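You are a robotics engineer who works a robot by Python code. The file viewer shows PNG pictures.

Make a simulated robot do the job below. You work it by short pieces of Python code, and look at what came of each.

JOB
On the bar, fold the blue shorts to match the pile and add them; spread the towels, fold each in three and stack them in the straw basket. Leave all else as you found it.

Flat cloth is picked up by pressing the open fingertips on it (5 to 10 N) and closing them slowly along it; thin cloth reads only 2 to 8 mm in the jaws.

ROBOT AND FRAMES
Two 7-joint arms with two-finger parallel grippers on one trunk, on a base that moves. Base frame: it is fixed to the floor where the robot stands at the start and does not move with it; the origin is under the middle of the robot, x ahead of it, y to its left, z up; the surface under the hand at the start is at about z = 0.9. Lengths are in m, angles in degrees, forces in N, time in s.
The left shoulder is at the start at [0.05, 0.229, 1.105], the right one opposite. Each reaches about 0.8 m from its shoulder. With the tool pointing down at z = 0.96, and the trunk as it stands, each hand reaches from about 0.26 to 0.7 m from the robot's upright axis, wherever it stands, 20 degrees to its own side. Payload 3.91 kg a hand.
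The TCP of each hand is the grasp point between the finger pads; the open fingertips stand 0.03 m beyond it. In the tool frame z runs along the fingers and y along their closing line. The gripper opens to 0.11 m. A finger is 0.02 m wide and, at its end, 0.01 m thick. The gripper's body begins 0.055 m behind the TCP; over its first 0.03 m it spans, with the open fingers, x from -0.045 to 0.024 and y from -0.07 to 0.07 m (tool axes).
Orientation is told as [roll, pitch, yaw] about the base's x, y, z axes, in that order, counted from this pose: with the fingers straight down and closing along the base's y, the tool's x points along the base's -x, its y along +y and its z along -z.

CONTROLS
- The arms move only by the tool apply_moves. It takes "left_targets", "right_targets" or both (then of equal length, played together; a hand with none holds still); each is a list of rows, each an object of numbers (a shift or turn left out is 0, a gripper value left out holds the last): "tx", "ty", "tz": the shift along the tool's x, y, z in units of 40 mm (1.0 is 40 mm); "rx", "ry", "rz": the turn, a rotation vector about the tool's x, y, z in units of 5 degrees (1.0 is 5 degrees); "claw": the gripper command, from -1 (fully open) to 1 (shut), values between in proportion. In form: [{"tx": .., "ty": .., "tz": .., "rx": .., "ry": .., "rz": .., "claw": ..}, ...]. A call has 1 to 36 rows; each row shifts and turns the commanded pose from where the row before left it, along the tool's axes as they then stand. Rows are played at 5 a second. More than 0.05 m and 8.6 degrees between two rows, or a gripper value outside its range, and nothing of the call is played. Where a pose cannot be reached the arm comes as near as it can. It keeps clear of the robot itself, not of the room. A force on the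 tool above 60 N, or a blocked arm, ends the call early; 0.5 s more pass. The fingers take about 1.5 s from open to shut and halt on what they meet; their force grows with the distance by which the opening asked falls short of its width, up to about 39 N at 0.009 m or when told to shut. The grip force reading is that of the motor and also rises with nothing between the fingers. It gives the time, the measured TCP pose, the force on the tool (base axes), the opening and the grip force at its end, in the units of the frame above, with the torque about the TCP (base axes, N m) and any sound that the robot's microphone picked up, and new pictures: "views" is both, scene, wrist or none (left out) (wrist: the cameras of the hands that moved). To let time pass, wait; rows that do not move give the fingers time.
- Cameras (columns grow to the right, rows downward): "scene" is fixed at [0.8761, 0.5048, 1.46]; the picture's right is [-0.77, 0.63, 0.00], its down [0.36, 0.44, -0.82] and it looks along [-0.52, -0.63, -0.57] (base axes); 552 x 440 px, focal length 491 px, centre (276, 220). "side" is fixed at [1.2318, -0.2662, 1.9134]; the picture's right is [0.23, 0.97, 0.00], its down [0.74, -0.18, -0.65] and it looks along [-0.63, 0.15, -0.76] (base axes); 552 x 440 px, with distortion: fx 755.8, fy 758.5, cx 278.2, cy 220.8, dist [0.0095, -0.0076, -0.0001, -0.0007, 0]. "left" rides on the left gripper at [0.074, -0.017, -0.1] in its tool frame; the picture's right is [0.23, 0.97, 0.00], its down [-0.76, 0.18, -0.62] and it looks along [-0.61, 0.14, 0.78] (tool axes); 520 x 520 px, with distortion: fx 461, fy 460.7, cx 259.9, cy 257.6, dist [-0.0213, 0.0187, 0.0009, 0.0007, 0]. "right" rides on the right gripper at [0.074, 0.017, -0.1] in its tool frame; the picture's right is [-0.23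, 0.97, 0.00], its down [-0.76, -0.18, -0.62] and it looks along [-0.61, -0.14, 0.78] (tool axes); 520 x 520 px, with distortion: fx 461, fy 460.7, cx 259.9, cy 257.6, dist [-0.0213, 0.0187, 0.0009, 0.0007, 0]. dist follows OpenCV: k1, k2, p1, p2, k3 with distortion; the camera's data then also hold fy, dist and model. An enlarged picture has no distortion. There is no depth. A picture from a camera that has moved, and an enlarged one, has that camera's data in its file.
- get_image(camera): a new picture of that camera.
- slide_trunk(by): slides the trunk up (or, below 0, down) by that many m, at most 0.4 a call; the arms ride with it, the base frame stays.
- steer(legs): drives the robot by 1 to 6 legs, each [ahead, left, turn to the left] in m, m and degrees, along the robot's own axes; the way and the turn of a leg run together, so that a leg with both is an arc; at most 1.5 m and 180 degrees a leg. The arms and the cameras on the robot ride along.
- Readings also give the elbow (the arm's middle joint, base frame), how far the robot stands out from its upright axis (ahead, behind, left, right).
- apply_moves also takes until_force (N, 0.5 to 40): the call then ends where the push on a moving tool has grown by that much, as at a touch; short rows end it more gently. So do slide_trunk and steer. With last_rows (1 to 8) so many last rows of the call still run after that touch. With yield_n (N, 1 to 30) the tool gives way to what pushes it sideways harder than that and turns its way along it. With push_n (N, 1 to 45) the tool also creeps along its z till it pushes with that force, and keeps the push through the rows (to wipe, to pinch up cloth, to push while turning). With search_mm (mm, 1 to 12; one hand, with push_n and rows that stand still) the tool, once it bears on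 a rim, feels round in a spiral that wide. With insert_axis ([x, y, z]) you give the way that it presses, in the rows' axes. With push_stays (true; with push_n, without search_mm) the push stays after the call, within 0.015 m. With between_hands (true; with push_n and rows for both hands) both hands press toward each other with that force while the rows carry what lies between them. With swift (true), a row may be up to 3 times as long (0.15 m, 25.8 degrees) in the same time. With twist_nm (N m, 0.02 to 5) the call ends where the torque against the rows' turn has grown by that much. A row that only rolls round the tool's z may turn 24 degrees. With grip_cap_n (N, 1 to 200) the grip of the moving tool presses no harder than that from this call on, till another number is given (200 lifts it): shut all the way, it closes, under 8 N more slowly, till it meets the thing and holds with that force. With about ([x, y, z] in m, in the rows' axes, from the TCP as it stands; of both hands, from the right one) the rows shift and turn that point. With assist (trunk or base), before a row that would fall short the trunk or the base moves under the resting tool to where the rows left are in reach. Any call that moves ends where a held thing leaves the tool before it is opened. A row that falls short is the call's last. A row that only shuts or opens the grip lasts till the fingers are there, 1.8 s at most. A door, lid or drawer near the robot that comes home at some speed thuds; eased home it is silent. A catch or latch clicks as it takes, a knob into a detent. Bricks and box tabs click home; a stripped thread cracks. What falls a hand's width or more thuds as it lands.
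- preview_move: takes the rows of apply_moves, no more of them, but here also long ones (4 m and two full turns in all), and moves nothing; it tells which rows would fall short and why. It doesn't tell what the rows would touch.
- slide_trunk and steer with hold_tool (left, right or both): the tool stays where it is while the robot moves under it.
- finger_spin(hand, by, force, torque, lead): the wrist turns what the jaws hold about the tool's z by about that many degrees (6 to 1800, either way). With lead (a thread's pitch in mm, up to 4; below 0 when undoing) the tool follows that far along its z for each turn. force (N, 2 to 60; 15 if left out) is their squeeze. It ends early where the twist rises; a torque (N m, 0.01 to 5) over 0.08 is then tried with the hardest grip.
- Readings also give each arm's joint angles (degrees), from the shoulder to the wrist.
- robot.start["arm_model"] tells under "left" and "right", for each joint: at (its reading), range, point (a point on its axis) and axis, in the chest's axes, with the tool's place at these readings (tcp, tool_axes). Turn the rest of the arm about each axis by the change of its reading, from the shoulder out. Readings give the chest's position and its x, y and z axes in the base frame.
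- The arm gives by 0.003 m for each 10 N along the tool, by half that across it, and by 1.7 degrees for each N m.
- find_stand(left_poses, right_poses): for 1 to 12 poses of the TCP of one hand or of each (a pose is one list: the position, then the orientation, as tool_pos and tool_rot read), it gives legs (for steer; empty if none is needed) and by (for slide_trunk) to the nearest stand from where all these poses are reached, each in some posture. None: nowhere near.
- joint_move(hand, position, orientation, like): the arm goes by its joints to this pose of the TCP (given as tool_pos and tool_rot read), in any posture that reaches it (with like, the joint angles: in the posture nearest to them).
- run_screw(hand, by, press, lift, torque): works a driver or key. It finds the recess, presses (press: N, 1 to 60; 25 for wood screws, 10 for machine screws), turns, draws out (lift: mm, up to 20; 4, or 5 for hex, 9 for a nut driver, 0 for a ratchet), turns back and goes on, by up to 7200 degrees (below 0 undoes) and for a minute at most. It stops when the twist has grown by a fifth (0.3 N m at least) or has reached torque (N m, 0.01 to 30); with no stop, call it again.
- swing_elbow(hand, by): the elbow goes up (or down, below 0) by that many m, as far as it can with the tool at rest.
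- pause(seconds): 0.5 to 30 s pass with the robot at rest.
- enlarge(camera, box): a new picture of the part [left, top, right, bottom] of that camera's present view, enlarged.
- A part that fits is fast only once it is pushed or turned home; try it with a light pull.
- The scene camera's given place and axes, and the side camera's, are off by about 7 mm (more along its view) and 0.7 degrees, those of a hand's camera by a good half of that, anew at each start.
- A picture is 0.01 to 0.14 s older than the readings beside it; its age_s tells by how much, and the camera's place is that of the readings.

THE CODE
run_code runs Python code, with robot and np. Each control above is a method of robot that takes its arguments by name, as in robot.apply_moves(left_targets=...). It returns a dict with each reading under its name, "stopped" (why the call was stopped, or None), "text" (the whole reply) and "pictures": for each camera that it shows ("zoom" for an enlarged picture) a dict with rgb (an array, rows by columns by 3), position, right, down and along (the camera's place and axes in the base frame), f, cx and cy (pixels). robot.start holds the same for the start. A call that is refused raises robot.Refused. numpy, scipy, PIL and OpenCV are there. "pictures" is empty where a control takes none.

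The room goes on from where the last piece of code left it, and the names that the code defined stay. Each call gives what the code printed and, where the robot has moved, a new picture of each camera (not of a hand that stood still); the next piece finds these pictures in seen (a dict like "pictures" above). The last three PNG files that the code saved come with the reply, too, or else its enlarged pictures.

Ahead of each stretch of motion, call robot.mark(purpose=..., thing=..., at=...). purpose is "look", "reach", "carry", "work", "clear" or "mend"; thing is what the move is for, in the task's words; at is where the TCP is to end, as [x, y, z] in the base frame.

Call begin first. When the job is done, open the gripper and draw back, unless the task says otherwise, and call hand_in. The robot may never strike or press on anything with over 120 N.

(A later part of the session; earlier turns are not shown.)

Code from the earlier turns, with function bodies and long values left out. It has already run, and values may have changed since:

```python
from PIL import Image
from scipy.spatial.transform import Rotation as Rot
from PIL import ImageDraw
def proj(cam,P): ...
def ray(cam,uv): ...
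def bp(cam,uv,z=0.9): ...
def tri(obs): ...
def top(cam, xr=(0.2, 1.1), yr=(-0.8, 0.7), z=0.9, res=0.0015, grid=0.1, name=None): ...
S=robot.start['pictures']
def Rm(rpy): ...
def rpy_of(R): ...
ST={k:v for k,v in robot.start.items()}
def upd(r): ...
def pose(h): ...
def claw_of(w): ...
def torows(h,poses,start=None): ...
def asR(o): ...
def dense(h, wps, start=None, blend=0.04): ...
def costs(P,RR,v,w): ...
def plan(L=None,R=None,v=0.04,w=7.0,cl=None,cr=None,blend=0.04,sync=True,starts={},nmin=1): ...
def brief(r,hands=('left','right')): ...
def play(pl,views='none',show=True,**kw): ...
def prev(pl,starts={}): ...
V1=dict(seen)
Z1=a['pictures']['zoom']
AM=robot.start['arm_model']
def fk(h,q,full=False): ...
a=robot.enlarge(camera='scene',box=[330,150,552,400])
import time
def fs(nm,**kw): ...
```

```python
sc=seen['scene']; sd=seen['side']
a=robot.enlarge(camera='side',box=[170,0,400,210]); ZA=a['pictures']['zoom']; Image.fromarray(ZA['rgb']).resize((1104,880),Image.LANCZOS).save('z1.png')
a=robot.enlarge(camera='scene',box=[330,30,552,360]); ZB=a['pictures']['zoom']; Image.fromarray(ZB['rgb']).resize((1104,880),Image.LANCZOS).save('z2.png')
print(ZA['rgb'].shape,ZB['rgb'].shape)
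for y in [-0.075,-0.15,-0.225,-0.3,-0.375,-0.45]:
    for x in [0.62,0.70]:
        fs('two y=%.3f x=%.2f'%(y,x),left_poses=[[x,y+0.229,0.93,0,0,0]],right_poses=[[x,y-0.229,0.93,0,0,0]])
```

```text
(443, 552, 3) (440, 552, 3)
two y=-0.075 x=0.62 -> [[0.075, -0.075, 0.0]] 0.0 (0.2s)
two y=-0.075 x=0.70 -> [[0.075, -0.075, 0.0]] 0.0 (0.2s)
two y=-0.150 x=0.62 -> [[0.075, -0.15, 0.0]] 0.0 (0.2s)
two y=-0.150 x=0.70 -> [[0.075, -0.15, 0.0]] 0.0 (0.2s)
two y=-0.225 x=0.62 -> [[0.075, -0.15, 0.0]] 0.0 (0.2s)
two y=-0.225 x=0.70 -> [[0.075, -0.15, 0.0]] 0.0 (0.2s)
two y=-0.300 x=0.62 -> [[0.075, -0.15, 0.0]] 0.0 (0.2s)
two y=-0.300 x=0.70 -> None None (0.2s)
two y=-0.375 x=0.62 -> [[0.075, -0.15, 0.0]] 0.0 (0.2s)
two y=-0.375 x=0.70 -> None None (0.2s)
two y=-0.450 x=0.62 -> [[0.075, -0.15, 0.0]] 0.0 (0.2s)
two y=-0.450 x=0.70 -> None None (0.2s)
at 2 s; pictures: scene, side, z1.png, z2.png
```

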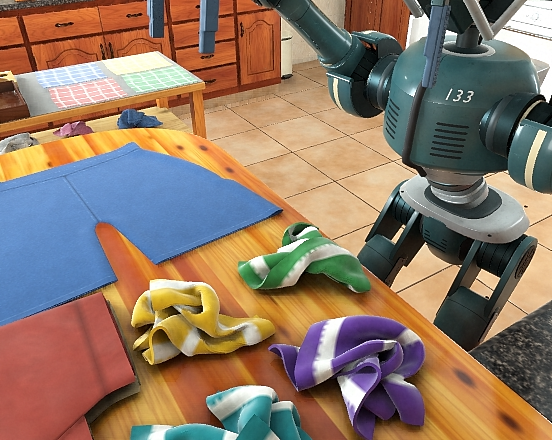

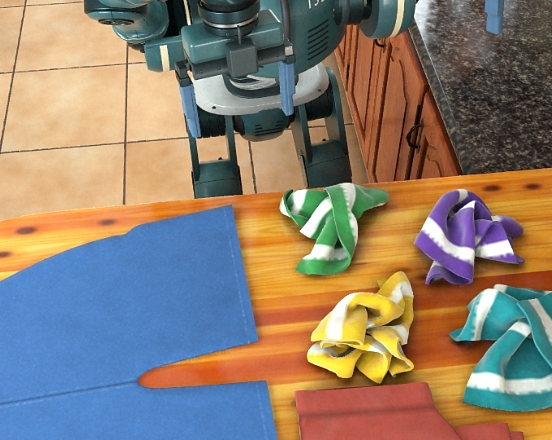

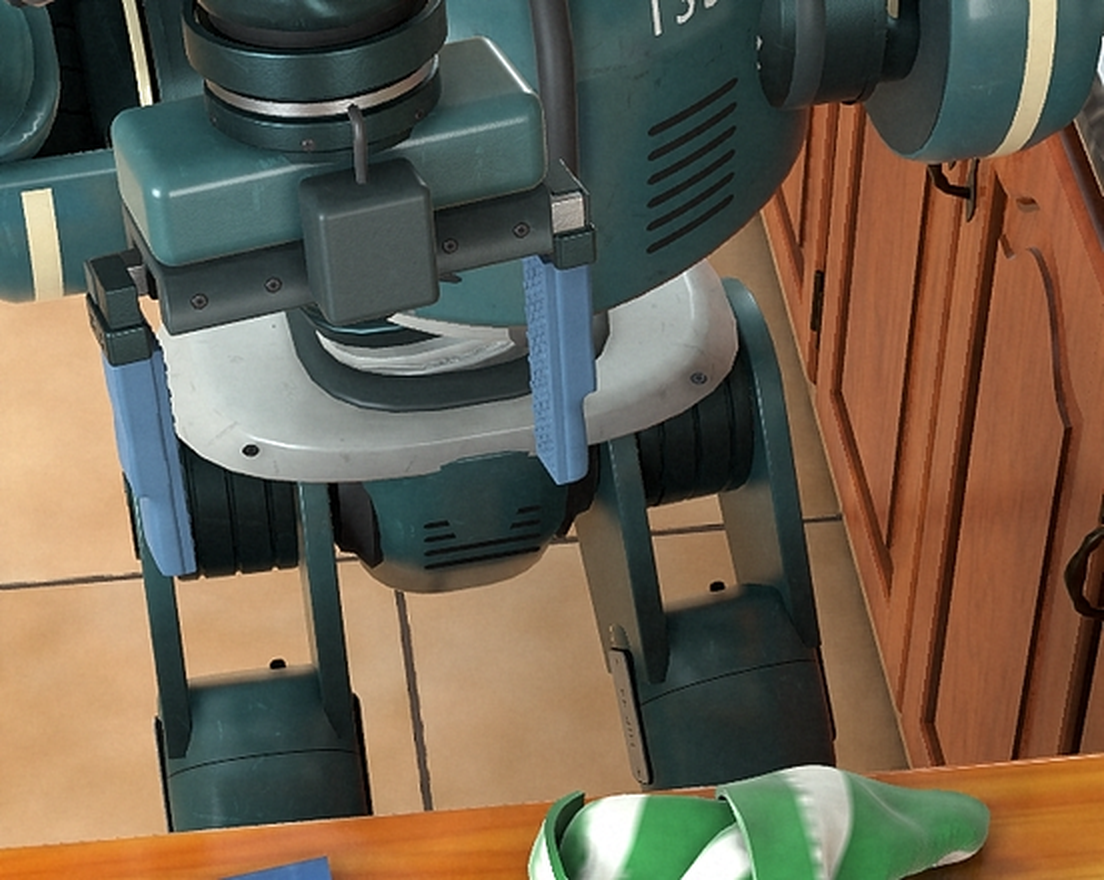

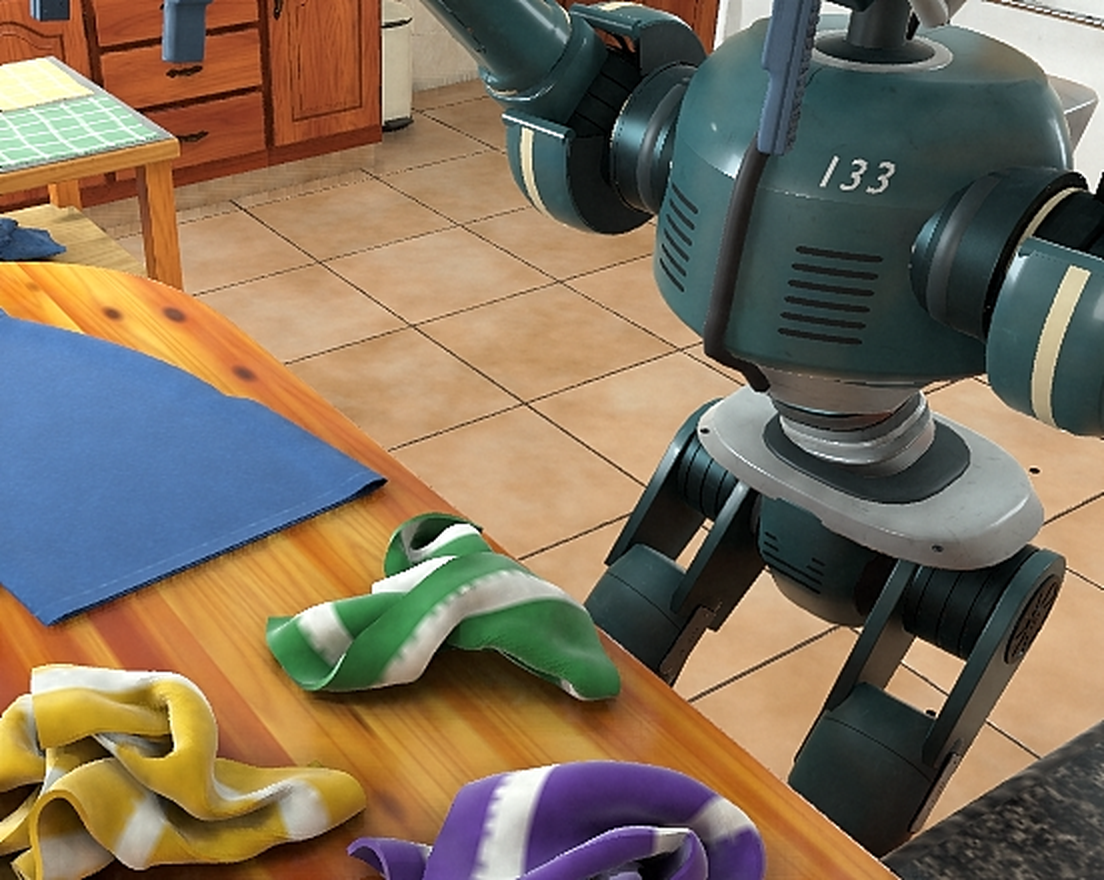

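```python
def A(u,v): return (ZA,(u/2,v*443/880))
def B(u,v): return (ZB,(u/2,v/2))
for nm,o in dict(screwL=[A(699,378),B(937,548)],screwR=[A(250,450),B(705,431)],vent=[A(650,250),B(780,332)],
   thighLdot=[A(717,586),B(930,713)],thighL=[A(660,680),B(828,735)],pelvisvent=[A(540,552),B(823,590)]).items():
    print(nm,tri(o))
# counter edge (granite) in side and scene
for z in [0.86,0.88,0.9]:
    print(z,[np.round(bp(sd,p,z),3) for p in [(462,172),(430,75)]],[np.round(bp(sc,p,z),3) for p in [(470,351),(551,305)]])
# cabinet foot at floor
print([np.round(bp(ZA,(p[0]/2,p[1]*443/880),0.0),3) for p in [(905,760),(760,215)]])
# bar edge
print([np.round(bp(sd,p,0.897),3) for p in [(100,207.5),(350,183),(550,168)]],[np.round(bp(sc,p,0.897),3) for p in [(235,160),(400,298),(550,425)]])
```

```text
screwL (array([-0.03877679,  0.13322797,  0.81209049]), [0.003110226141438254, 0.0031102261414380906])
screwR (array([-0.04075711, -0.108544  ,  0.80884872]), [0.0029177179853905003, 0.002917717985390538])
vent (array([0.1313577 , 0.0538739 , 1.03606288]), [0.00349810826120856, 0.0034981082612082835])
thighLdot (array([-0.06677855,  0.16005516,  0.62824156]), [0.003544410287089047, 0.0035444102870891107])
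thighL (array([0.00165003, 0.10918503, 0.61540449]), [0.01317252859220587, 0.013172528592205789])
pelvisvent (array([-0.03563005,  0.04603057,  0.71216745]), [2.9449308147090637e-07, 2.944930814445604e-07])
0.86 [array([0.313, 0.321, 0.86 ]), array([0.018, 0.367, 0.86 ])] [array([0.326, 0.305, 0.86 ]), array([0.132, 0.336, 0.86 ])]
0.88 [array([0.33, 0.31, 0.88]), array([0.041, 0.355, 0.88 ])] [array([0.344, 0.312, 0.88 ]), array([0.157, 0.342, 0.88 ])]
0.9 [array([0.348, 0.299, 0.9  ]), array([0.065, 0.343, 0.9  ])] [array([0.363, 0.318, 0.9  ]), array([0.181, 0.347, 0.9  ])]
[array([-0.471,  0.464, -0.   ]), array([-1.209,  0.554,  0.   ])]
[array([ 0.277, -0.368,  0.897]), array([0.323, 0.088, 0.897]), array([0.374, 0.466, 0.897])] [array([ 0.285, -0.373,  0.897]), array([0.352, 0.183, 0.897]), array([0.386, 0.447, 0.897])]
at 2 s; pictures: none, as the robot has not moved
```

```python
im=S['left']['rgb'][0:200,130:520].astype(float)
im=np.clip((im/255)**0.6*255*1.1,0,255).astype('u1')
Image.fromarray(im).resize((1170,600),Image.LANCZOS).save('z1.png')
c=S['left']
for p in [(345,72),(335,35),(350,0),(300,30),(215,0)]:
    d=ray(c,p); print(p,np.round(d,3),[np.round(bp(c,p,z),3) for z in (0.86,0.5,0.1,0)])
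```

```text
(345, 72) [ 0.24   0.225 -0.944] [array([0.349, 0.192, 0.86 ]), array([0.44 , 0.277, 0.5  ]), array([0.542, 0.373, 0.1  ]), array([0.568, 0.397, 0.   ])]
(335, 35) [ 0.184  0.187 -0.965] [array([0.325, 0.175, 0.86 ]), array([0.394, 0.245, 0.5  ]), array([0.47 , 0.323, 0.1  ]), array([0.489, 0.342, 0.   ])]
(350, 0) [ 0.121  0.196 -0.973] [array([0.301, 0.178, 0.86 ]), array([0.345, 0.251, 0.5  ]), array([0.395, 0.332, 0.1  ]), array([0.408, 0.352, 0.   ])]
(300, 30) [ 0.193  0.12  -0.974] [array([0.328, 0.149, 0.86 ]), array([0.399, 0.194, 0.5  ]), array([0.478, 0.243, 0.1  ]), array([0.498, 0.255, 0.   ])]
(215, 0) [ 0.18  -0.051 -0.982] [array([0.323, 0.085, 0.86 ]), array([0.389, 0.066, 0.5  ]), array([0.462, 0.046, 0.1  ]), array([0.481, 0.041, 0.   ])]
at 2 s; pictures: z1.png
```

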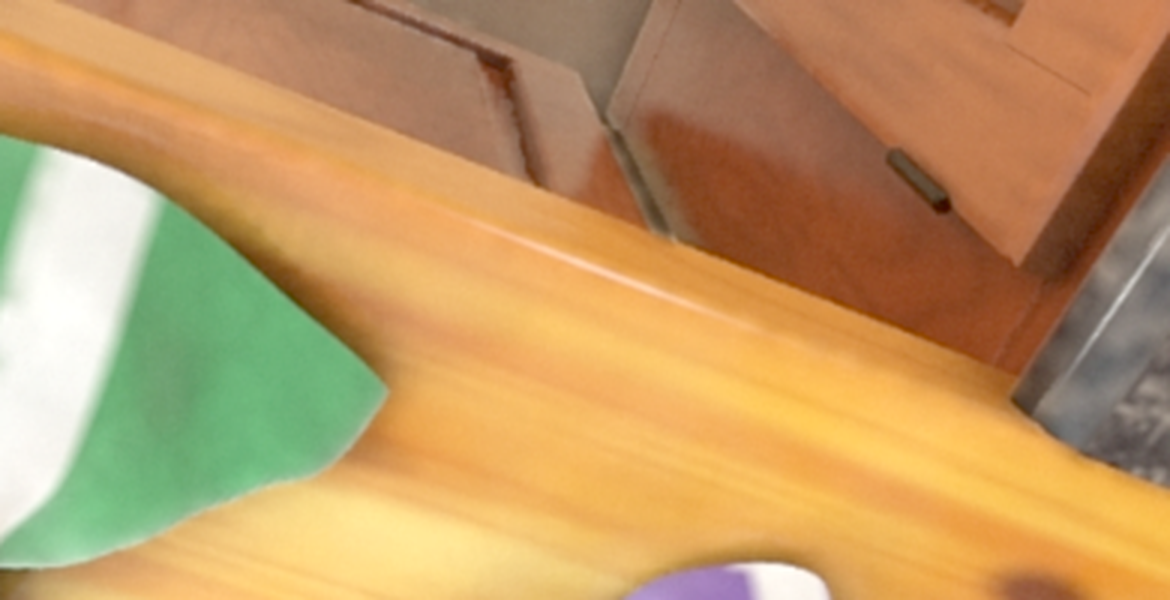

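```python
def Rz(a): return Rot.from_euler('z',a,degrees=True).as_matrix()
def probe(bx,by,th,dz=0.0,rr=0.585):
    out={}
    for h,s in(('left',1),('right',-1)):
        L=[]
        for a in(0,s*60,s*100):
            p=np.array([0.05,s*0.229,0.915+dz])+rr*np.array([np.cos(np.radians(a)),np.sin(np.radians(a)),0])
            p=Rz(th)@p+[bx,by,0]; L.append([*map(float,p),0,0,float(th+a)])
        out[h+'_poses']=L
    r=robot.find_stand(**out); return r['legs'],r['by']
for c in [(0,0,0),(0.075,0,0),(0.15,0,0),(0.075,0.075,0),(0,0.075,0),(0,0.15,0),(0.075,-0.225,0),(0,-0.375,0),(0,-0.6,0),(0.075,0,30),(0.075,0,-30),(0.075,0,-60),(0.075,0,-90),(0.15,0,-60),(0.15,-0.075,-90),(0.15,-0.075,60),(0.075,0.075,-60),(0.075,-0.3,-60),(0.075,-0.3,60),(0.15,0,0,0.1),(0.15,0,0,0.17)]:
    print(c,probe(*c))
```

```text
(0, 0, 0) (None, None)
(0.075, 0, 0) (None, None)
(0.15, 0, 0) (None, None)
(0.075, 0.075, 0) (None, None)
(0, 0.075, 0) (None, None)
(0, 0.15, 0) (None, None)
(0.075, -0.225, 0) (None, None)
(0, -0.375, 0) (None, None)
(0, -0.6, 0) (None, None)
(0.075, 0, 30) (None, None)
(0.075, 0, -30) (None, None)
(0.075, 0, -60) (None, None)
(0.075, 0, -90) (None, None)
(0.15, 0, -60) (None, None)
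(0.15, -0.075, -90) (None, None)
(0.15, -0.075, 60) (None, None)
(0.075, 0.075, -60) (None, None)
(0.075, -0.3, -60) (None, None)
(0.075, -0.3, 60) (None, None)
(0.15, 0, 0, 0.1) (None, None)
(0.15, 0, 0, 0.17) (None, None)
at 2 s; pictures: scene, side
```

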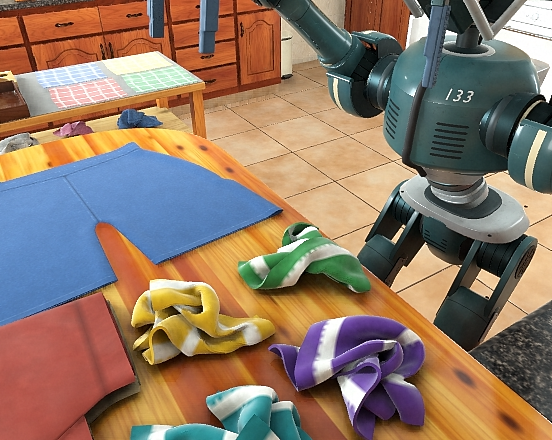

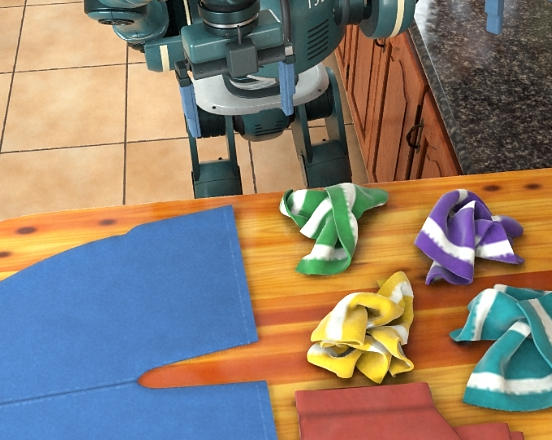

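```python
def probe(bx,by,th,dz=0.0,rr=0.575):
    out={}
    for h,s in(('left',1),('right',-1)):
        L=[]
        for a in(0,s*45):
            p=np.array([0.05,s*0.229,0.925+dz])+rr*np.array([np.cos(np.radians(a)),np.sin(np.radians(a)),0])
            p=Rz(th)@p+[bx,by,0]; L.append([*map(float,p),0,0,float(th+a)])
        out[h+'_poses']=L
    r=robot.find_stand(**out); return r['legs'],r['by']
for c in [(0,0,0),(0.075,0,0),(0.15,0,0),(0.075,0.075,0),(0,0.075,0),(0,0.15,0),(0.075,-0.225,0),(0,-0.375,0),(0,-0.6,0),(0.075,0,30),(0.075,0,-30),(0.075,0,-60),(0.075,0,-90),(0.15,0,-60),(0.15,-0.075,-90),(0.15,-0.075,60),(0.075,0.075,-60),(0.075,-0.3,-60),(0.075,-0.3,60),(0.15,0,0,0.1),(0.15,0,0,0.17)]:
    print(c,probe(*c))
```

```text
(0, 0, 0) ([[0.075, 0.0, 0.0]], 0.0)
(0.075, 0, 0) ([[0.075, 0.0, 0.0]], 0.0)
(0.15, 0, 0) (None, None)
(0.075, 0.075, 0) (None, None)
(0, 0.075, 0) ([[0.075, 0.0, 0.0], [0.0, 0.0, -15.0]], 0.0)
(0, 0.15, 0) (None, None)
(0.075, -0.225, 0) (None, None)
(0, -0.375, 0) ([[0.0, -0.375, 0.0]], 0.0)
(0, -0.6, 0) ([[0.0, -0.6, 0.0]], 0.0)
(0.075, 0, 30) ([[0.075, 0.0, 0.0], [0.0, 0.0, 30.0]], 0.0)
(0.075, 0, -30) ([[0.075, 0.0, 0.0], [0.0, 0.0, -30.0]], 0.0)
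(0.075, 0, -60) ([[0.075, -0.15, 0.0], [0.0, 0.0, -60.0]], 0.0)
(0.075, 0, -90) ([[0.075, -0.15, 0.0], [0.0, 0.0, -90.0]], 0.0)
(0.15, 0, -60) (None, None)
(0.15, -0.075, -90) ([[0.0, -0.375, 0.0], [0.0, 0.0, -90.0]], 0.0)
(0.15, -0.075, 60) (None, None)
(0.075, 0.075, -60) ([[0.075, -0.075, 0.0], [0.0, 0.0, -60.0]], 0.0)
(0.075, -0.3, -60) (None, None)
(0.075, -0.3, 60) ([[0.075, -0.075, 0.0], [0.0, 0.0, 60.0]], 0.0)
(0.15, 0, 0, 0.1) (None, None)
(0.15, 0, 0, 0.17) (None, None)
at 2 s; pictures: scene, side
```

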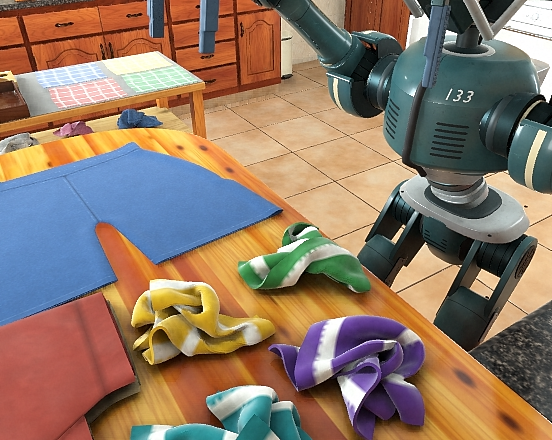

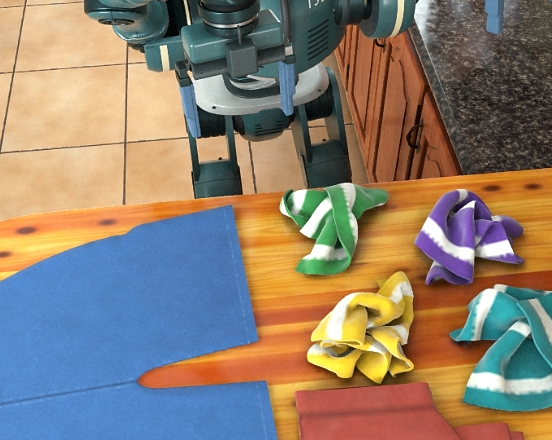

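```python
a=robot.enlarge(camera='scene',box=[200,170,300,250]); Image.fromarray(a['pictures']['zoom']['rgb']).save('z1.png')
a=robot.enlarge(camera='scene',box=[80,210,180,290]); Image.fromarray(a['pictures']['zoom']['rgb']).save('z2.png')
a=robot.enlarge(camera='scene',box=[60,350,170,440]); Image.fromarray(a['pictures']['zoom']['rgb']).save('z3.png')
```

```text
at 2 s; pictures: z1.png, z2.png, z3.png
```

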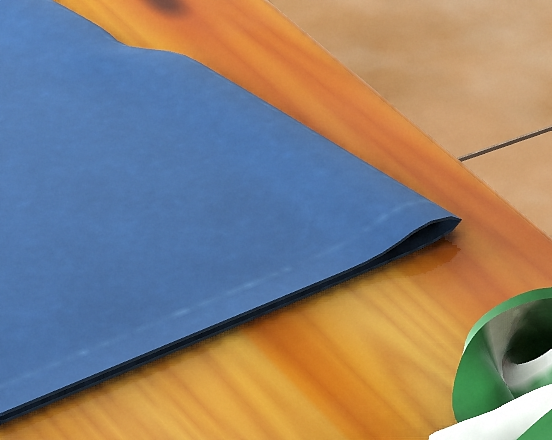

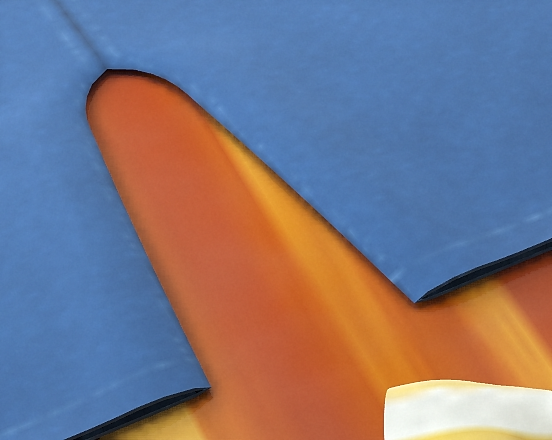

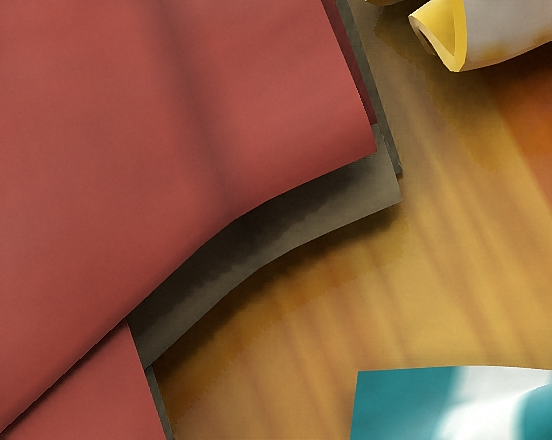

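```python
def crop(cam,box,s=4,name=None,marks=None,step=20):
    l,t,r,b=box; I=Image.fromarray(cam['rgb']).crop(box).resize(((r-l)*s,(b-t)*s),Image.BICUBIC); D=ImageDraw.Draw(I,'RGBA')
    for x in range((l//step+1)*step,r,step): D.line([((x-l+.5)*s,0),((x-l+.5)*s,8)],fill=(255,255,255,255)); D.text(((x-l)*s,9),str(x),fill=(255,255,255,255))
    for y in range((t//step+1)*step,b,step): D.line([(0,(y-t+.5)*s),(8,(y-t+.5)*s)],fill=(255,255,255,255)); D.text((9,(y-t)*s),str(y),fill=(255,255,255,255))
    if marks is not None:
        for p in marks:
            x,y=(p[0]-l+.5)*s,(p[1]-t+.5)*s; D.ellipse([x-2,y-2,x+2,y+2],fill=(255,0,0,255))
    if name: I.save(name)
    return I
def tipcorners(p,R,w):
    out=[]
    for s in(-1,1):
        for dx in(-.01,.01):
            for dy in(0,.01): out.append(p+R@np.array([dx,s*(w/2+dy),0.03]))
    return np.array(out)
s0=robot.start
TP=np.vstack([tipcorners(np.array(s0[h+'_tool_pos']),Rm(s0[h+'_tool_rot']),0.11) for h in('left','right')])
crop(S['scene'],(215,100,465,215),s=5,marks=proj(S['scene'],TP)[0],name='z1.png')
crop(S['side'],(175,60,445,185),s=5,marks=proj(S['side'],TP)[0],name='z2.png')
crop(S['right'],(0,100,520,400),s=2,marks=proj(S['right'],TP[8:])[0],name='z3.png')
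```

```text
at 2 s; pictures: z1.png, z2.png, z3.png
```

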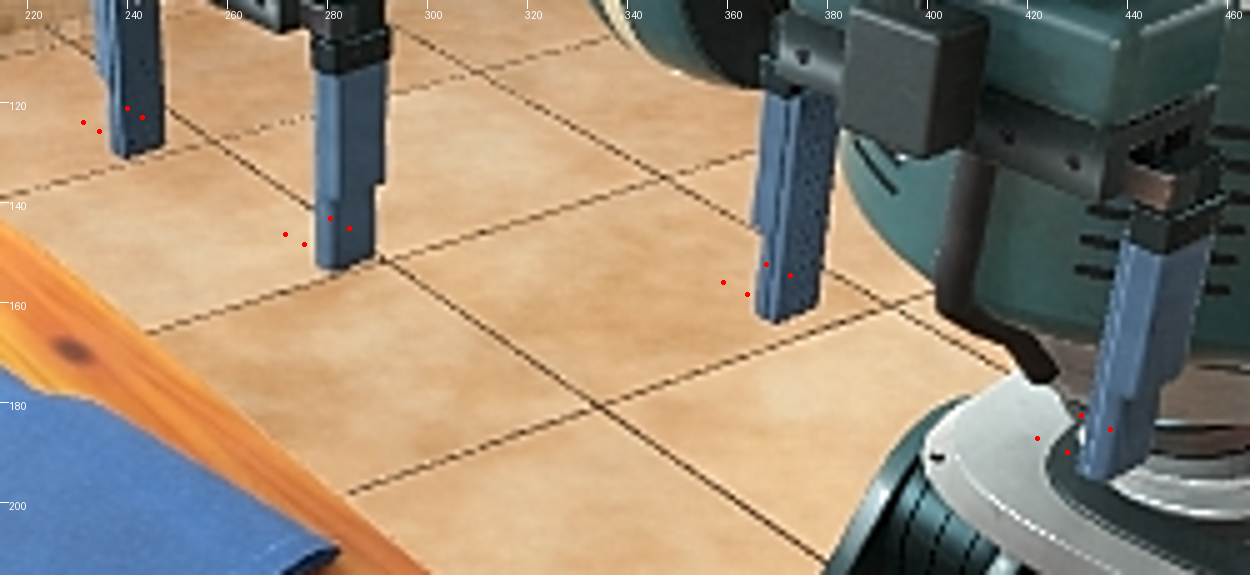

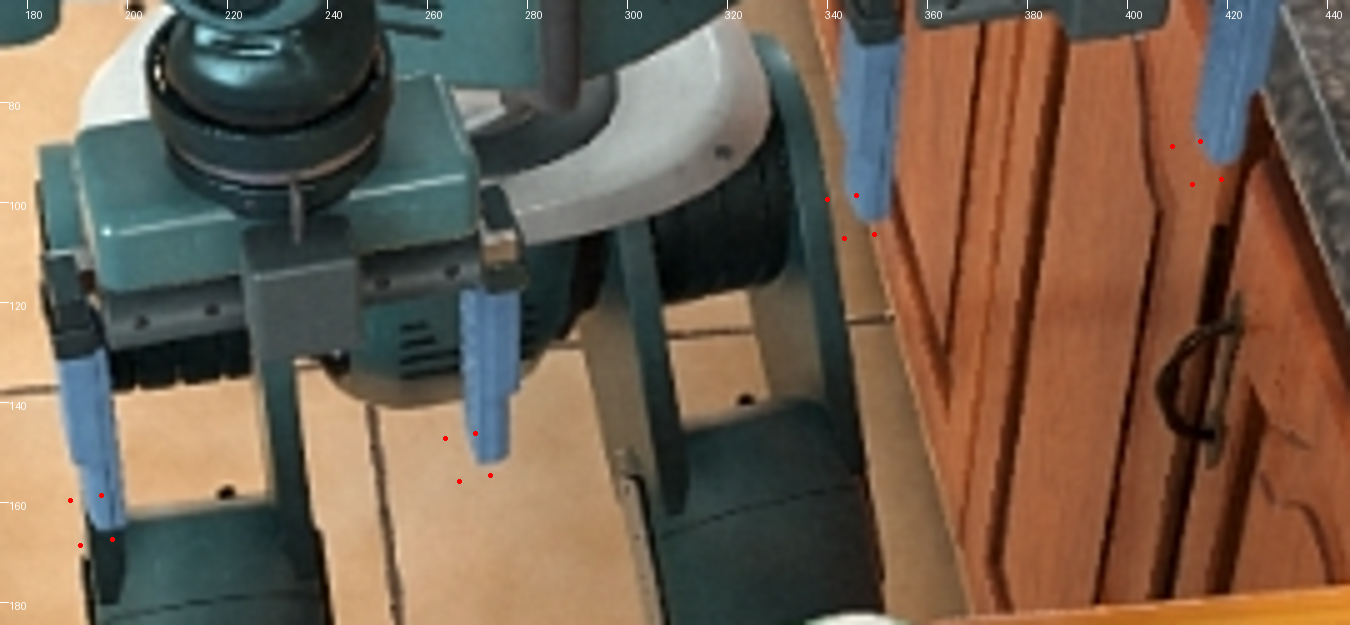

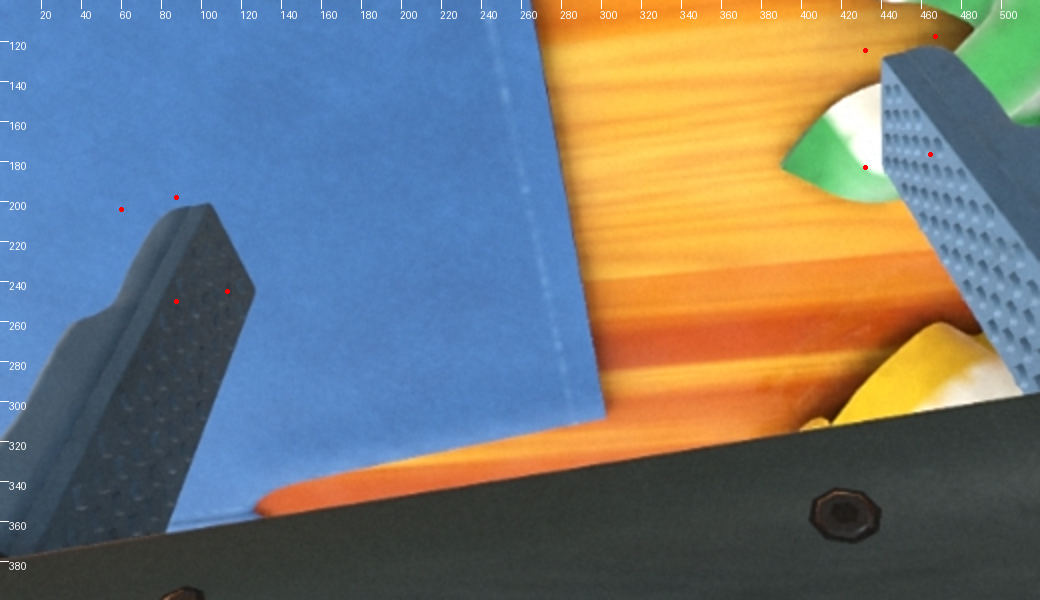

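```python
def sheet(items,name,half=14,s=8,cols=5):
    W=2*half*s; rows=(len(items)+cols-1)//cols; O=Image.new('RGB',(W*cols,W*rows))
    for i,(cam,p,lab) in enumerate(items):
        l,t=int(round(p[0]))-half,int(round(p[1]))-half
        I=Image.fromarray(cam['rgb']).crop((l,t,l+2*half,t+2*half)).resize((W,W),Image.BICUBIC); D=ImageDraw.Draw(I)
        x,y=(p[0]-l+.5)*s,(p[1]-t+.5)*s; D.ellipse([x-2,y-2,x+2,y+2],fill=(255,0,255)); D.text((3,3),'%s %.1f %.1f'%(lab,p[0],p[1]),fill=(255,255,255)); D.rectangle([0,0,W-1,W-1],outline=(0,0,0))
        O.paste(I,((i%cols)*W,(i//cols)*W))
    O.save(name)
CAM=dict(sc=S['scene'],sd=S['side'],r0=S['right'],l0=S['left'],r1=V1['right'],l1=V1['left'])
FE=dict(k1=dict(sc=(229,169.5),sd=(107,221.5)),k2=dict(sc=(203,147.5),sd=(25,230)),k3=dict(sc=(180,147),sd=(3,254)),
 k4=dict(sc=(463,375.5),sd=(492,187.5),l0=(478,199)),k5=dict(sc=(510,420),sd=(533,186),l1=(478,99)),
 hemNO=dict(sc=(282.5,210),sd=(231.5,205)),hemNI=dict(sc=(156.5,264),sd=(257.5,341),r0=(301.5,308),r1=(252.5,38)),
 hemFI=dict(sc=(117,280),sd=(265.5,380.5),r1=(258,98.5)),crotch=dict(sc=(99,222),sd=(137,380.5),r1=(84.5,85),r0=(126,355)),
 redNR=dict(sc=(102,292.5),sd=(295,391.5),r1=(292.5,135.5)),gtip=dict(sc=(369,289),sd=(387.5,195),l0=(259,131)),
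 ptip=dict(sc=(268.5,348),sd=(425,284),l0=(207,324)))
items=[(CAM[c],p,n+' '+c) for n,f in FE.items() for c,p in f.items()]
items+=[(CAM['r0'],p,'rf') for p in[(104,201),(127,244.5),(441,128),(441,182)]]+[(CAM['l0'],p,'lf') for p in[(96,132),(95,186),(432,203),(409,247)]]
sheet(items[:20],'z1.png'); sheet(items[20:],'z2.png',cols=6)
```

```text
at 2 s; pictures: z1.png, z2.png
```

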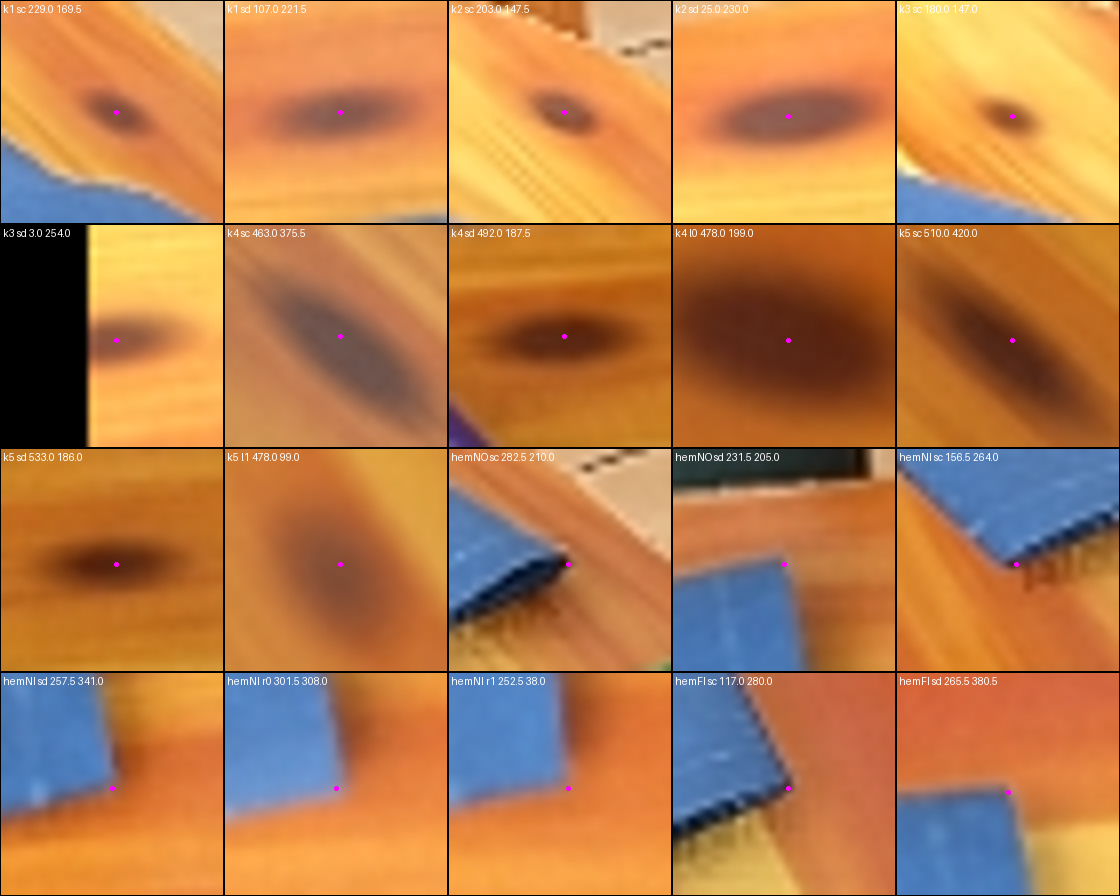

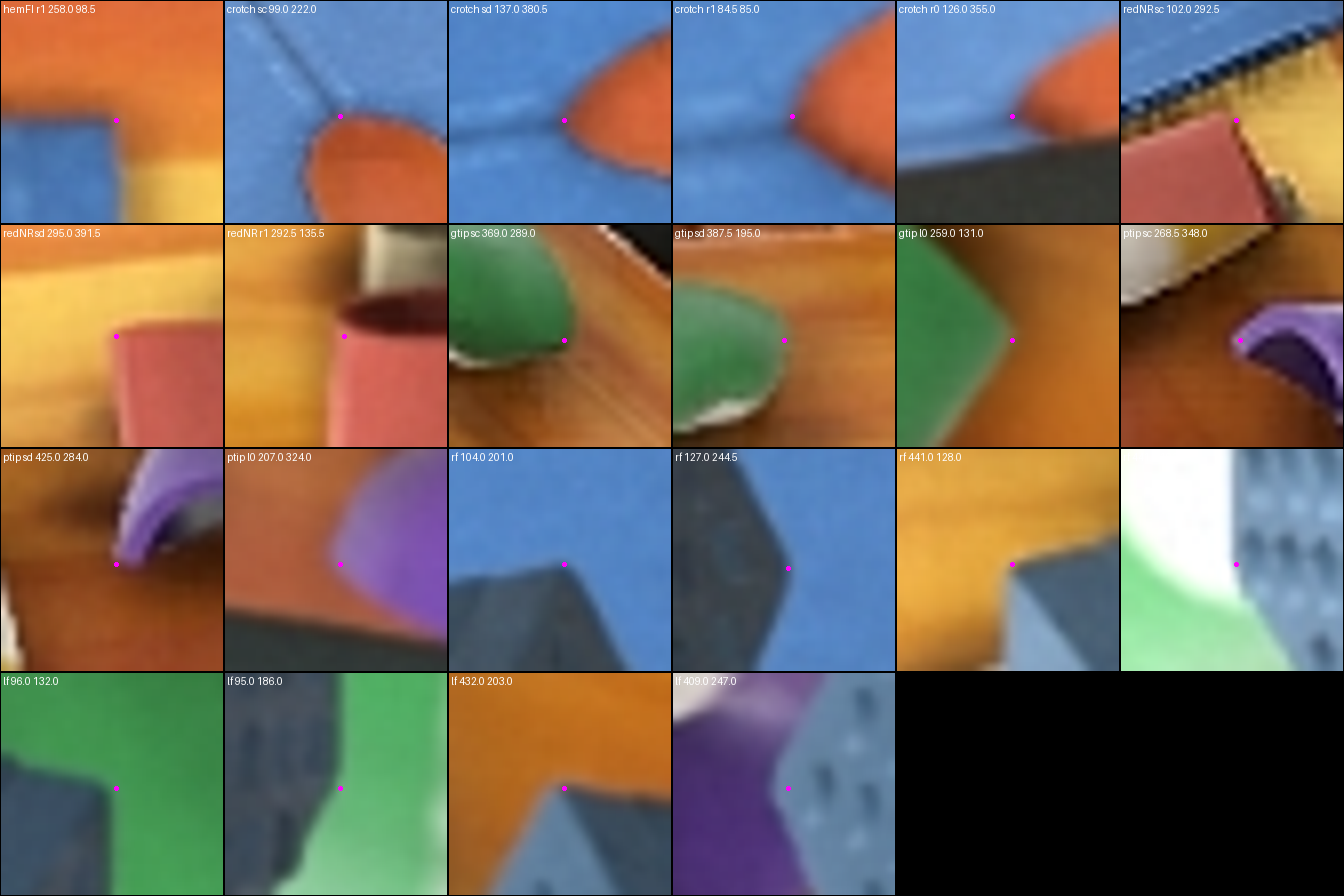

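```python
from scipy.optimize import least_squares
FE=dict(k1=dict(sc=(229,169.5),sd=(107,221.5)),k2=dict(sc=(203,147.5),sd=(25.5,230)),k3=dict(sc=(179.5,147),sd=(3,254)),
 k4=dict(sc=(464,377),sd=(491.5,187.7),l0=(477,199)),k5=dict(sc=(510,420),sd=(532.5,186)),
 hemNO=dict(sc=(282.5,209.3),sd=(231.5,204.2)),hemNI=dict(sc=(155.3,264),sd=(258,340.5),r0=(302.7,308.7),r1=(252.5,37.3)),
 hemFI=dict(sc=(117.3,279.5),sd=(265.5,380),r1=(258,98.3)),crotch=dict(sc=(99,222),sd=(137,380.5),r1=(84.5,85.5),r0=(126.3,355.5)),
 redNR=dict(sc=(101.3,291.7),sd=(295,391),r1=(292.3,134.5)),ptip=dict(sc=(267.6,348),sd=(425,283.5),l0=(206,323)))
KIND=dict(sc='scene',sd='side',r0='right',r1='right',l0='left',l1='left')
def tpt(r,h,v): return np.array(r[h+'_tool_pos'])+Rm(r[h+'_tool_rot'])@np.array(v)
KN=[('sc',tpt(s0,'right',[-.009,-.055,.03]),(240,130.6),1.5),('sc',tpt(s0,'right',[-.009,.064,.03]),(280.5,153.3),1.5),
    ('sc',tpt(s0,'left',[-.009,-.055,.03]),(369.5,164),1.5),('sc',tpt(s0,'left',[-.009,.064,.03]),(434,195.5),1.5),
    ('sd',tpt(s0,'right',[-.009,-.0595,.03]),(196.5,165.3),1.5),('sd',tpt(s0,'right',[-.009,.0595,.03]),(273,152),1.5),
    ('sd',tpt(s0,'left',[-.009,-.0595,.03]),(349.6,103.5),1.5),('sd',tpt(s0,'left',[-.009,.0595,.03]),(419.5,92.2),1.5)]
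for c,h,obs in[('r0','right',[(104.3,201),(127,244),(440.7,128),(441,183)]),('l0','left',[(95.3,131.5),(95,184),(431.3,202.5),(407,246)])]:
    for v,o in zip([[.009,-.055,.03],[-.009,-.055,.03],[.009,.055,.03],[-.009,.055,.03]],obs): KN.append((c,tpt(s0,h,v),o,2.5))
CORR={k:np.zeros(6) for k in('scene','side','left','right')}
def fix(cam,kind,c=None):
    c=CORR[kind] if c is None else c
    M=np.stack([cam['right'],cam['down'],cam['along']],1); M2=M@Rot.from_rotvec(c[3:]).as_matrix()
    o=dict(cam); o['position']=cam['position']+M@c[:3]; o['right'],o['down'],o['along']=M2.T; return o
ZT_PRIOR=(0.9,0.005)
def BA():
    ks=list(CORR); fn=list(FE)
    x0=np.r_[np.zeros(24),0.9,np.concatenate([tri([(CAM[c],p) for c,p in FE[n].items()])[0] for n in fn])]
    def res(x):
        C={k:x[6*i:6*i+6] for i,k in enumerate(ks)}; cams={c:fix(CAM[c],KIND[c],C[KIND[c]]) for c in CAM}; r=[]
        for k in ks:
            f=1 if k in('scene','side') else 0.6
            r+=list(C[k][:3]/(np.array([.005,.005,.008])*f))+list(C[k][3:]/np.radians(.5*f))
        r.append((x[24]-ZT_PRIOR[0])/ZT_PRIOR[1])
        for i,n in enumerate(fn):
            P=x[25+3*i:28+3*i]
            for c,p in FE[n].items(): r+=list((proj(cams[c],P)[0]-p)/(0.6 if c in('sc','sd') else 1.5))
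            if n[0]=='k': r.append((P[2]-x[24])/0.0003)
            if n.startswith(('hem','crotch')): r.append((P[2]-x[24]-0.005)/0.002)
        for c,P,o,sg in KN: r+=list((proj(cams[c],P)[0]-o)/sg)
        return np.array(r)
    s=least_squares(res,x0,x_scale=0.01); x=s.x
    for i,k in enumerate(ks): CORR[k]=x[6*i:6*i+6]; print(k,np.round(CORR[k][:3]*1000,1),np.round(np.degrees(CORR[k][3:]),2))
    print('table',x[24],'rms',np.sqrt(np.mean(s.fun**2)),'max',np.abs(s.fun).max())
    for i,n in enumerate(fn): print(n,np.round(x[25+3*i:28+3*i],4))
    return x[24]
ZT=BA()
def fixall(d): return {k:fix(v,k) for k,v in d.items() if k in CORR}
F0=fixall(S); F1=fixall(V1)
top(F1['right'],xr=(0.65,1.1),yr=(-0.2,0.3),res=0.0006,name='t_r.png',z=0.93,grid=0.05)
top(F0['scene'],xr=(0.25,1.0),yr=(-0.8,0.2),res=0.001,name='t_scene.png',z=ZT+0.004,grid=0.05)
```

```text
scene [-0.6 -6.5  3. ] [ 0.24 -0.62  0.28]
side [ 0.4 -1.1  0.4] [-0.3  -0.25  0.18]
left [-1.9  0.4 -3.3] [ 0.12  0.17 -0.01]
right [-3.   0.7 -3.3] [ 0.21 -0.3  -0.08]
table 0.9015320303855754 rms 0.4265001237183117 max 1.307513074060098
k1 [ 0.3227 -0.3643  0.9015]
k2 [ 0.3082 -0.5037  0.9015]
k3 [ 0.3535 -0.5422  0.9016]
k4 [0.4079 0.3242 0.9015]
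k5 [0.4203 0.3987 0.9015]
hemNO [ 0.3406 -0.1449  0.9081]
hemNI [ 0.6227 -0.1584  0.9056]
hemFI [ 0.6918 -0.162   0.9059]
crotch [ 0.6477 -0.3476  0.9057]
redNR [ 0.7303 -0.1269  0.9266]
ptip [0.5914 0.1252 0.9179]
at 2 s; pictures: t_r.png, t_scene.png
```

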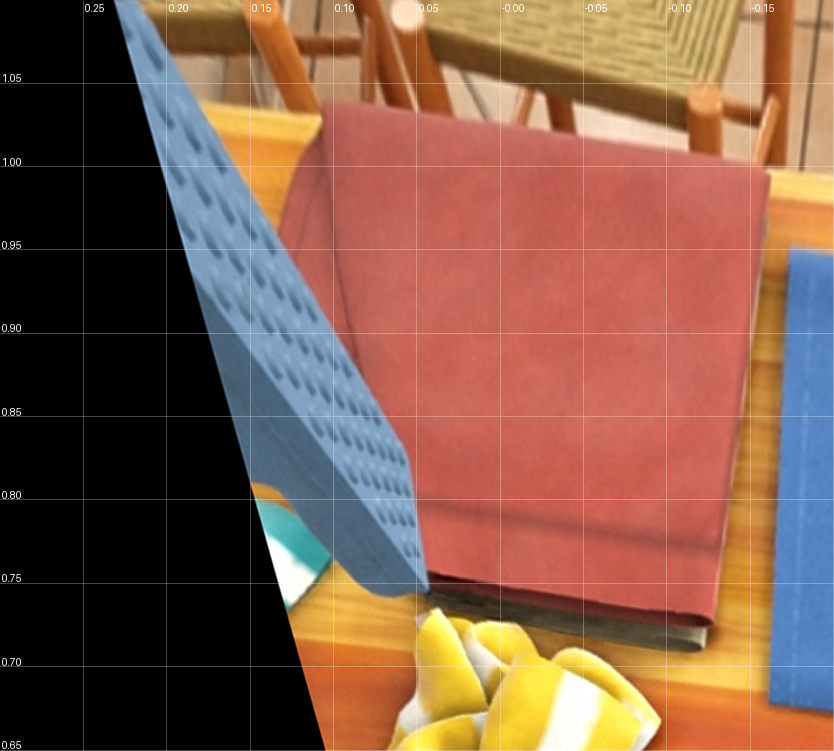

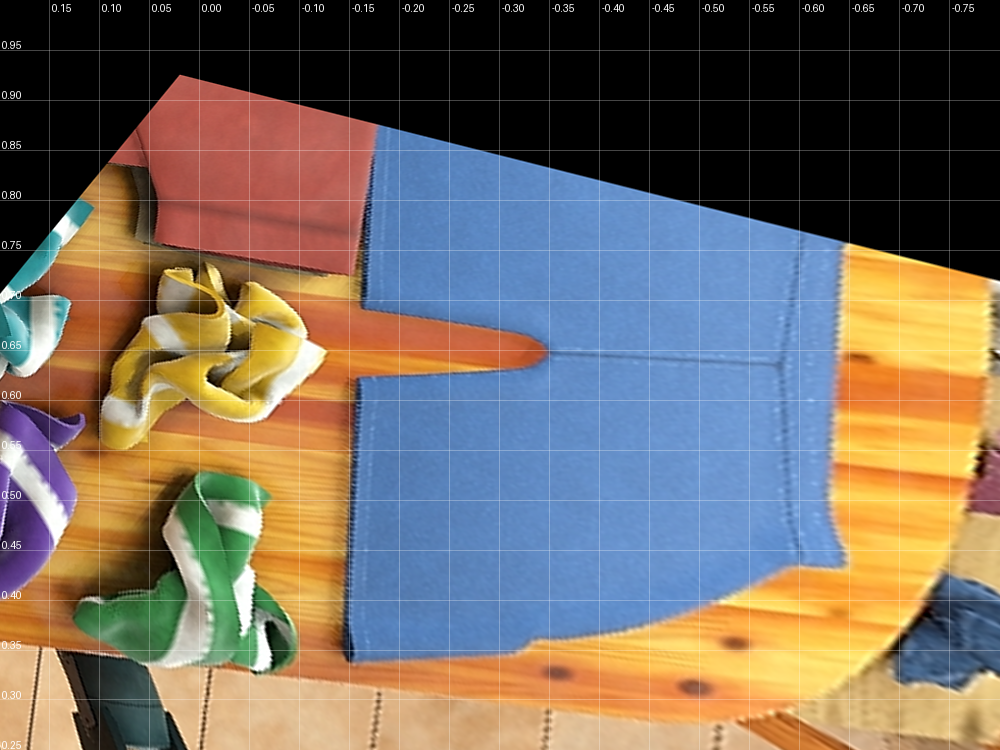

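```python
LIM={h:np.array(AM[h]['range'],float) for h in AM}
def base_now():
    b=ST['robot x, y, heading']; return (b[0],b[1],b[2],ST['chest position'][2])
def tochest(b,p,R):
    Q=Rz(b[2]); return Q.T@(np.array(p,float)-[b[0],b[1],b[3]]),Q.T@asR(R)
def ik(h,b,p,R,q0,it=40,ns=0.3):
    p,R=tochest(b,p,R); q=np.array(q0,float); lo,hi=LIM[h].T; lo=lo+2; hi=hi-2; mid=(lo+hi)/2; half=(hi-lo)/2
    for k in range(it):
        P,RT,pts,axs=fk(h,q,True)
        e=np.r_[p-P,0.25*Rot.from_matrix(R@RT.T).as_rotvec()]
        J=np.vstack([np.cross(axs,P-pts).T,0.25*axs.T])
        x=(q-mid)/half; g=-ns*0.2*x**7*(1 if k<it-8 else 0)
        free=np.ones(7,bool)
        for _ in range(3):
            Jf=J*free; Ji=Jf.T@np.linalg.inv(Jf@Jf.T+1e-4*np.eye(6))
            dq=Ji@e+(np.diag(free.astype(float))-Ji@Jf)@g
            hit=((q<=lo+1e-6)&(dq<0))|((q>=hi-1e-6)&(dq>0))
            if not hit.any(): break
            free&=~hit
        m=np.abs(dq).max(); dq*=min(1,0.2/max(m,1e-9)); q=np.clip(q+np.degrees(dq),lo,hi)
        if k>=it-8 and np.linalg.norm(e)<1e-4: break
    P,RT=fk(h,q); return q,np.linalg.norm(p-P),np.degrees(Rot.from_matrix(R@RT.T).magnitude())
def elbow(h,b,q): return Rz(b[2])@fk(h,q,True)[2][3]+[b[0],b[1],b[3]]
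def track(h,b,wps,q0,start=None,show=True):
    q=np.array(q0,float)
    if start is None:
        P,RT=fk(h,q); start=(Rz(b[2])@P+[b[0],b[1],b[3]],Rz(b[2])@RT)
    for w in wps:
        pl=plan(**{'L' if h=='left' else 'R':[w]},starts={h:start},v=0.05,w=10)[h]; me=0;ma=0
        for p,R,_ in pl:
            q,e,a=ik(h,b,p,R,q,it=16); me=max(me,e); ma=max(ma,a)
        start=(np.array(w[0],float),asR(w[1]))
        if show: print(' ',h,np.round(w[0],3),np.round(rpy_of(asR(w[1]))),'q',np.round(q).astype(int),'err %.3f %.1f'%(me,ma),'elbow',np.round(elbow(h,b,q),2))
    return q
def tl(yaw,tilt=0,toward=0):
    # fingers lean by tilt so that they point toward heading 'toward'
    ax=Rz(toward)@np.array([0,-1.,0]); return Rot.from_rotvec(ax*np.radians(tilt)).as_matrix()@Rm([0,0,yaw])
bA=(-0.06,-0.36,-4,1.105)
qL=track('left',bA,[([0.37,-0.175,1.0],tl(-93)),([0.37,-0.175,0.93],tl(-93)),([0.22,-0.21,1.13],tl(-93)),([0.36,-0.22,1.23],tl(-93))],ST['left_joint angles'])
qR=track('right',bA,[([0.455,-0.62,1.0],tl(-93)),([0.455,-0.62,0.93],tl(-93)),([0.27,-0.66,1.06],tl(-93)),([0.35,-0.67,1.11],tl(-93))],ST['right_joint angles'])
bB=(0.055,-0.37,-4,1.105)
qL=track('left',bB,[([0.72,-0.23,0.95],tl(-93,10))],qL)
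qR=track('right',bB,[([0.59,-0.68,0.95],tl(-93))],qR)
```

```text
left [ 0.37  -0.175  1.   ] [  0.   0. -93.] q [ 115   51 -105  112  106  -89  -31] err 0.000 0.0 elbow [0.21 0.08 1.19]
  left [ 0.37  -0.175  0.93 ] [  0.   0. -93.] q [ 107   52 -108  114   98  -82  -29] err 0.000 0.0 elbow [0.22 0.08 1.16]
  left [ 0.22 -0.21  1.13] [  0.   0. -93.] q [ 134   50  -89  126  133 -100   -9] err 0.000 0.0 elbow [0.17 0.08 1.25]
  left [ 0.36 -0.22  1.23] [  0.   0. -93.] q [ 138   33 -100   84  128 -111  -35] err 0.000 0.0 elbow [0.2  0.01 1.3 ]
  right [ 0.455 -0.62   1.   ] [  0.   0. -93.] q [ 115   36 -115   81  -69   85  -52] err 0.000 0.0 elbow [ 0.2  -0.78  1.21]
  right [ 0.455 -0.62   0.93 ] [  0.   0. -93.] q [ 107   38 -113   83  -75   79  -50] err 0.000 0.0 elbow [ 0.21 -0.78  1.17]
  right [ 0.27 -0.66  1.06] [  0.   0. -93.] q [ 128   66 -104  121  -67  100  -36] err 0.000 0.0 elbow [ 0.07 -0.88  1.19]
  right [ 0.35 -0.67  1.11] [  0.   0. -93.] q [ 128   54 -105   98  -66  103  -47] err 0.000 0.0 elbow [ 0.12 -0.84  1.22]
  left [ 0.72 -0.23  0.95] [ 10.   1. -93.] q [  99   18 -105   48   99  -79  -60] err 0.000 0.0 elbow [ 0.42 -0.09  1.15]
  right [ 0.59 -0.68  0.95] [  0.   0. -93.] q [ 105   40 -108   75  -77   85  -59] err 0.000 0.0 elbow [ 0.32 -0.8   1.16]
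at 2 s; pictures: none, as the robot has not moved
```

```python
print('side table corner',[np.round(bp(F0['scene'],(204,84),z),2) for z in(0.6,0.75,0.9)])
def leg_to(x,y,th,b=None):
    b=b or base_now(); d=Rz(b[2]).T@np.array([x-b[0],y-b[1],0]); a=np.radians(th-b[2])
    if abs(a)>1e-6:
        Vm=np.array([[np.sin(a),-(1-np.cos(a))],[1-np.cos(a),np.sin(a)]])/a; d=np.linalg.solve(Vm,d[:2])
    return [round(float(d[0]),4),round(float(d[1]),4),round(float(th-b[2]),2)]
def drive(x,y,th,**kw):
    t0=ST['time_s']; lg=leg_to(x,y,th); r=upd(robot.steer(legs=[lg],**kw)); print('leg',lg,'took %.1f'%(ST['time_s']-t0)); brief(r); print(' stands out',ST['stands out']); return r
robot.mark(purpose='reach',thing='blue shorts',at=[0.365,-0.175,0.96])
drive(-0.06,-0.36,-4)
pl=plan(L=[([0.3645,-0.175,0.985],tl(-92))],R=[([0.4565,-0.617,0.985],tl(-92))],cl=claw_of(0.055),cr=claw_of(0.055))
r=prev(pl)
if 'short' not in r['text']: r=play(pl,views='both')
```

```text
side table corner [array([-0.39, -1.66,  0.6 ]), array([-0.17, -1.28,  0.75]), array([ 0.05, -0.91,  0.9 ])]
leg [-0.0474, -0.3633, -3.8] took 4.1
t=6.2 stopped=None
 left p=[0.3765, -0.1288, 1.3203] r=[0.1, -11.9, 21.3] F=[-0.2, -0.2, -0.2] w=0.1101 g=0.1 j=[153, 35, -113, 70, 122, -115, 57]
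 right p=[0.4479, -0.5543, 1.2991] r=[0.2, -9.9, 1.9] F=[-0.3, -0.3, -0.5] w=0.1101 g=0.1 j=[134, 12, -100, 41, -65, 114, -154]
 base [-0.0641, -0.3719, -3.8] chest [-0.0604, -0.3695, 1.1052]
 stands out [0.56, 0.3, 0.46, 0.34]
18 rows: every row is in reach
t=10.2 stopped=None
 left p=[0.3648, -0.1757, 0.9848] r=[-0.2, -0.1, -92.0] F=[-0.2, 0.0, 0.2] w=0.0554 g=0.0 j=[118, 52, -111, 113, 106, -85, -31]
 right p=[0.4567, -0.6167, 0.9852] r=[-0.3, 0.0, -92.0] F=[-0.1, 0.0, 0.2] w=0.0550 g=0.1 j=[116, 34, -119, 81, -66, 81, -52]
 base [-0.0641, -0.3721, -3.8] chest [-0.0607, -0.3697, 1.1047]
  > left joints allow a turn about the tool's z of: [140.0, -210.0]
  > right joints allow a turn about the tool's z of: [230.0, -120.0]
at 10 s; pictures: scene, right, left, side
```

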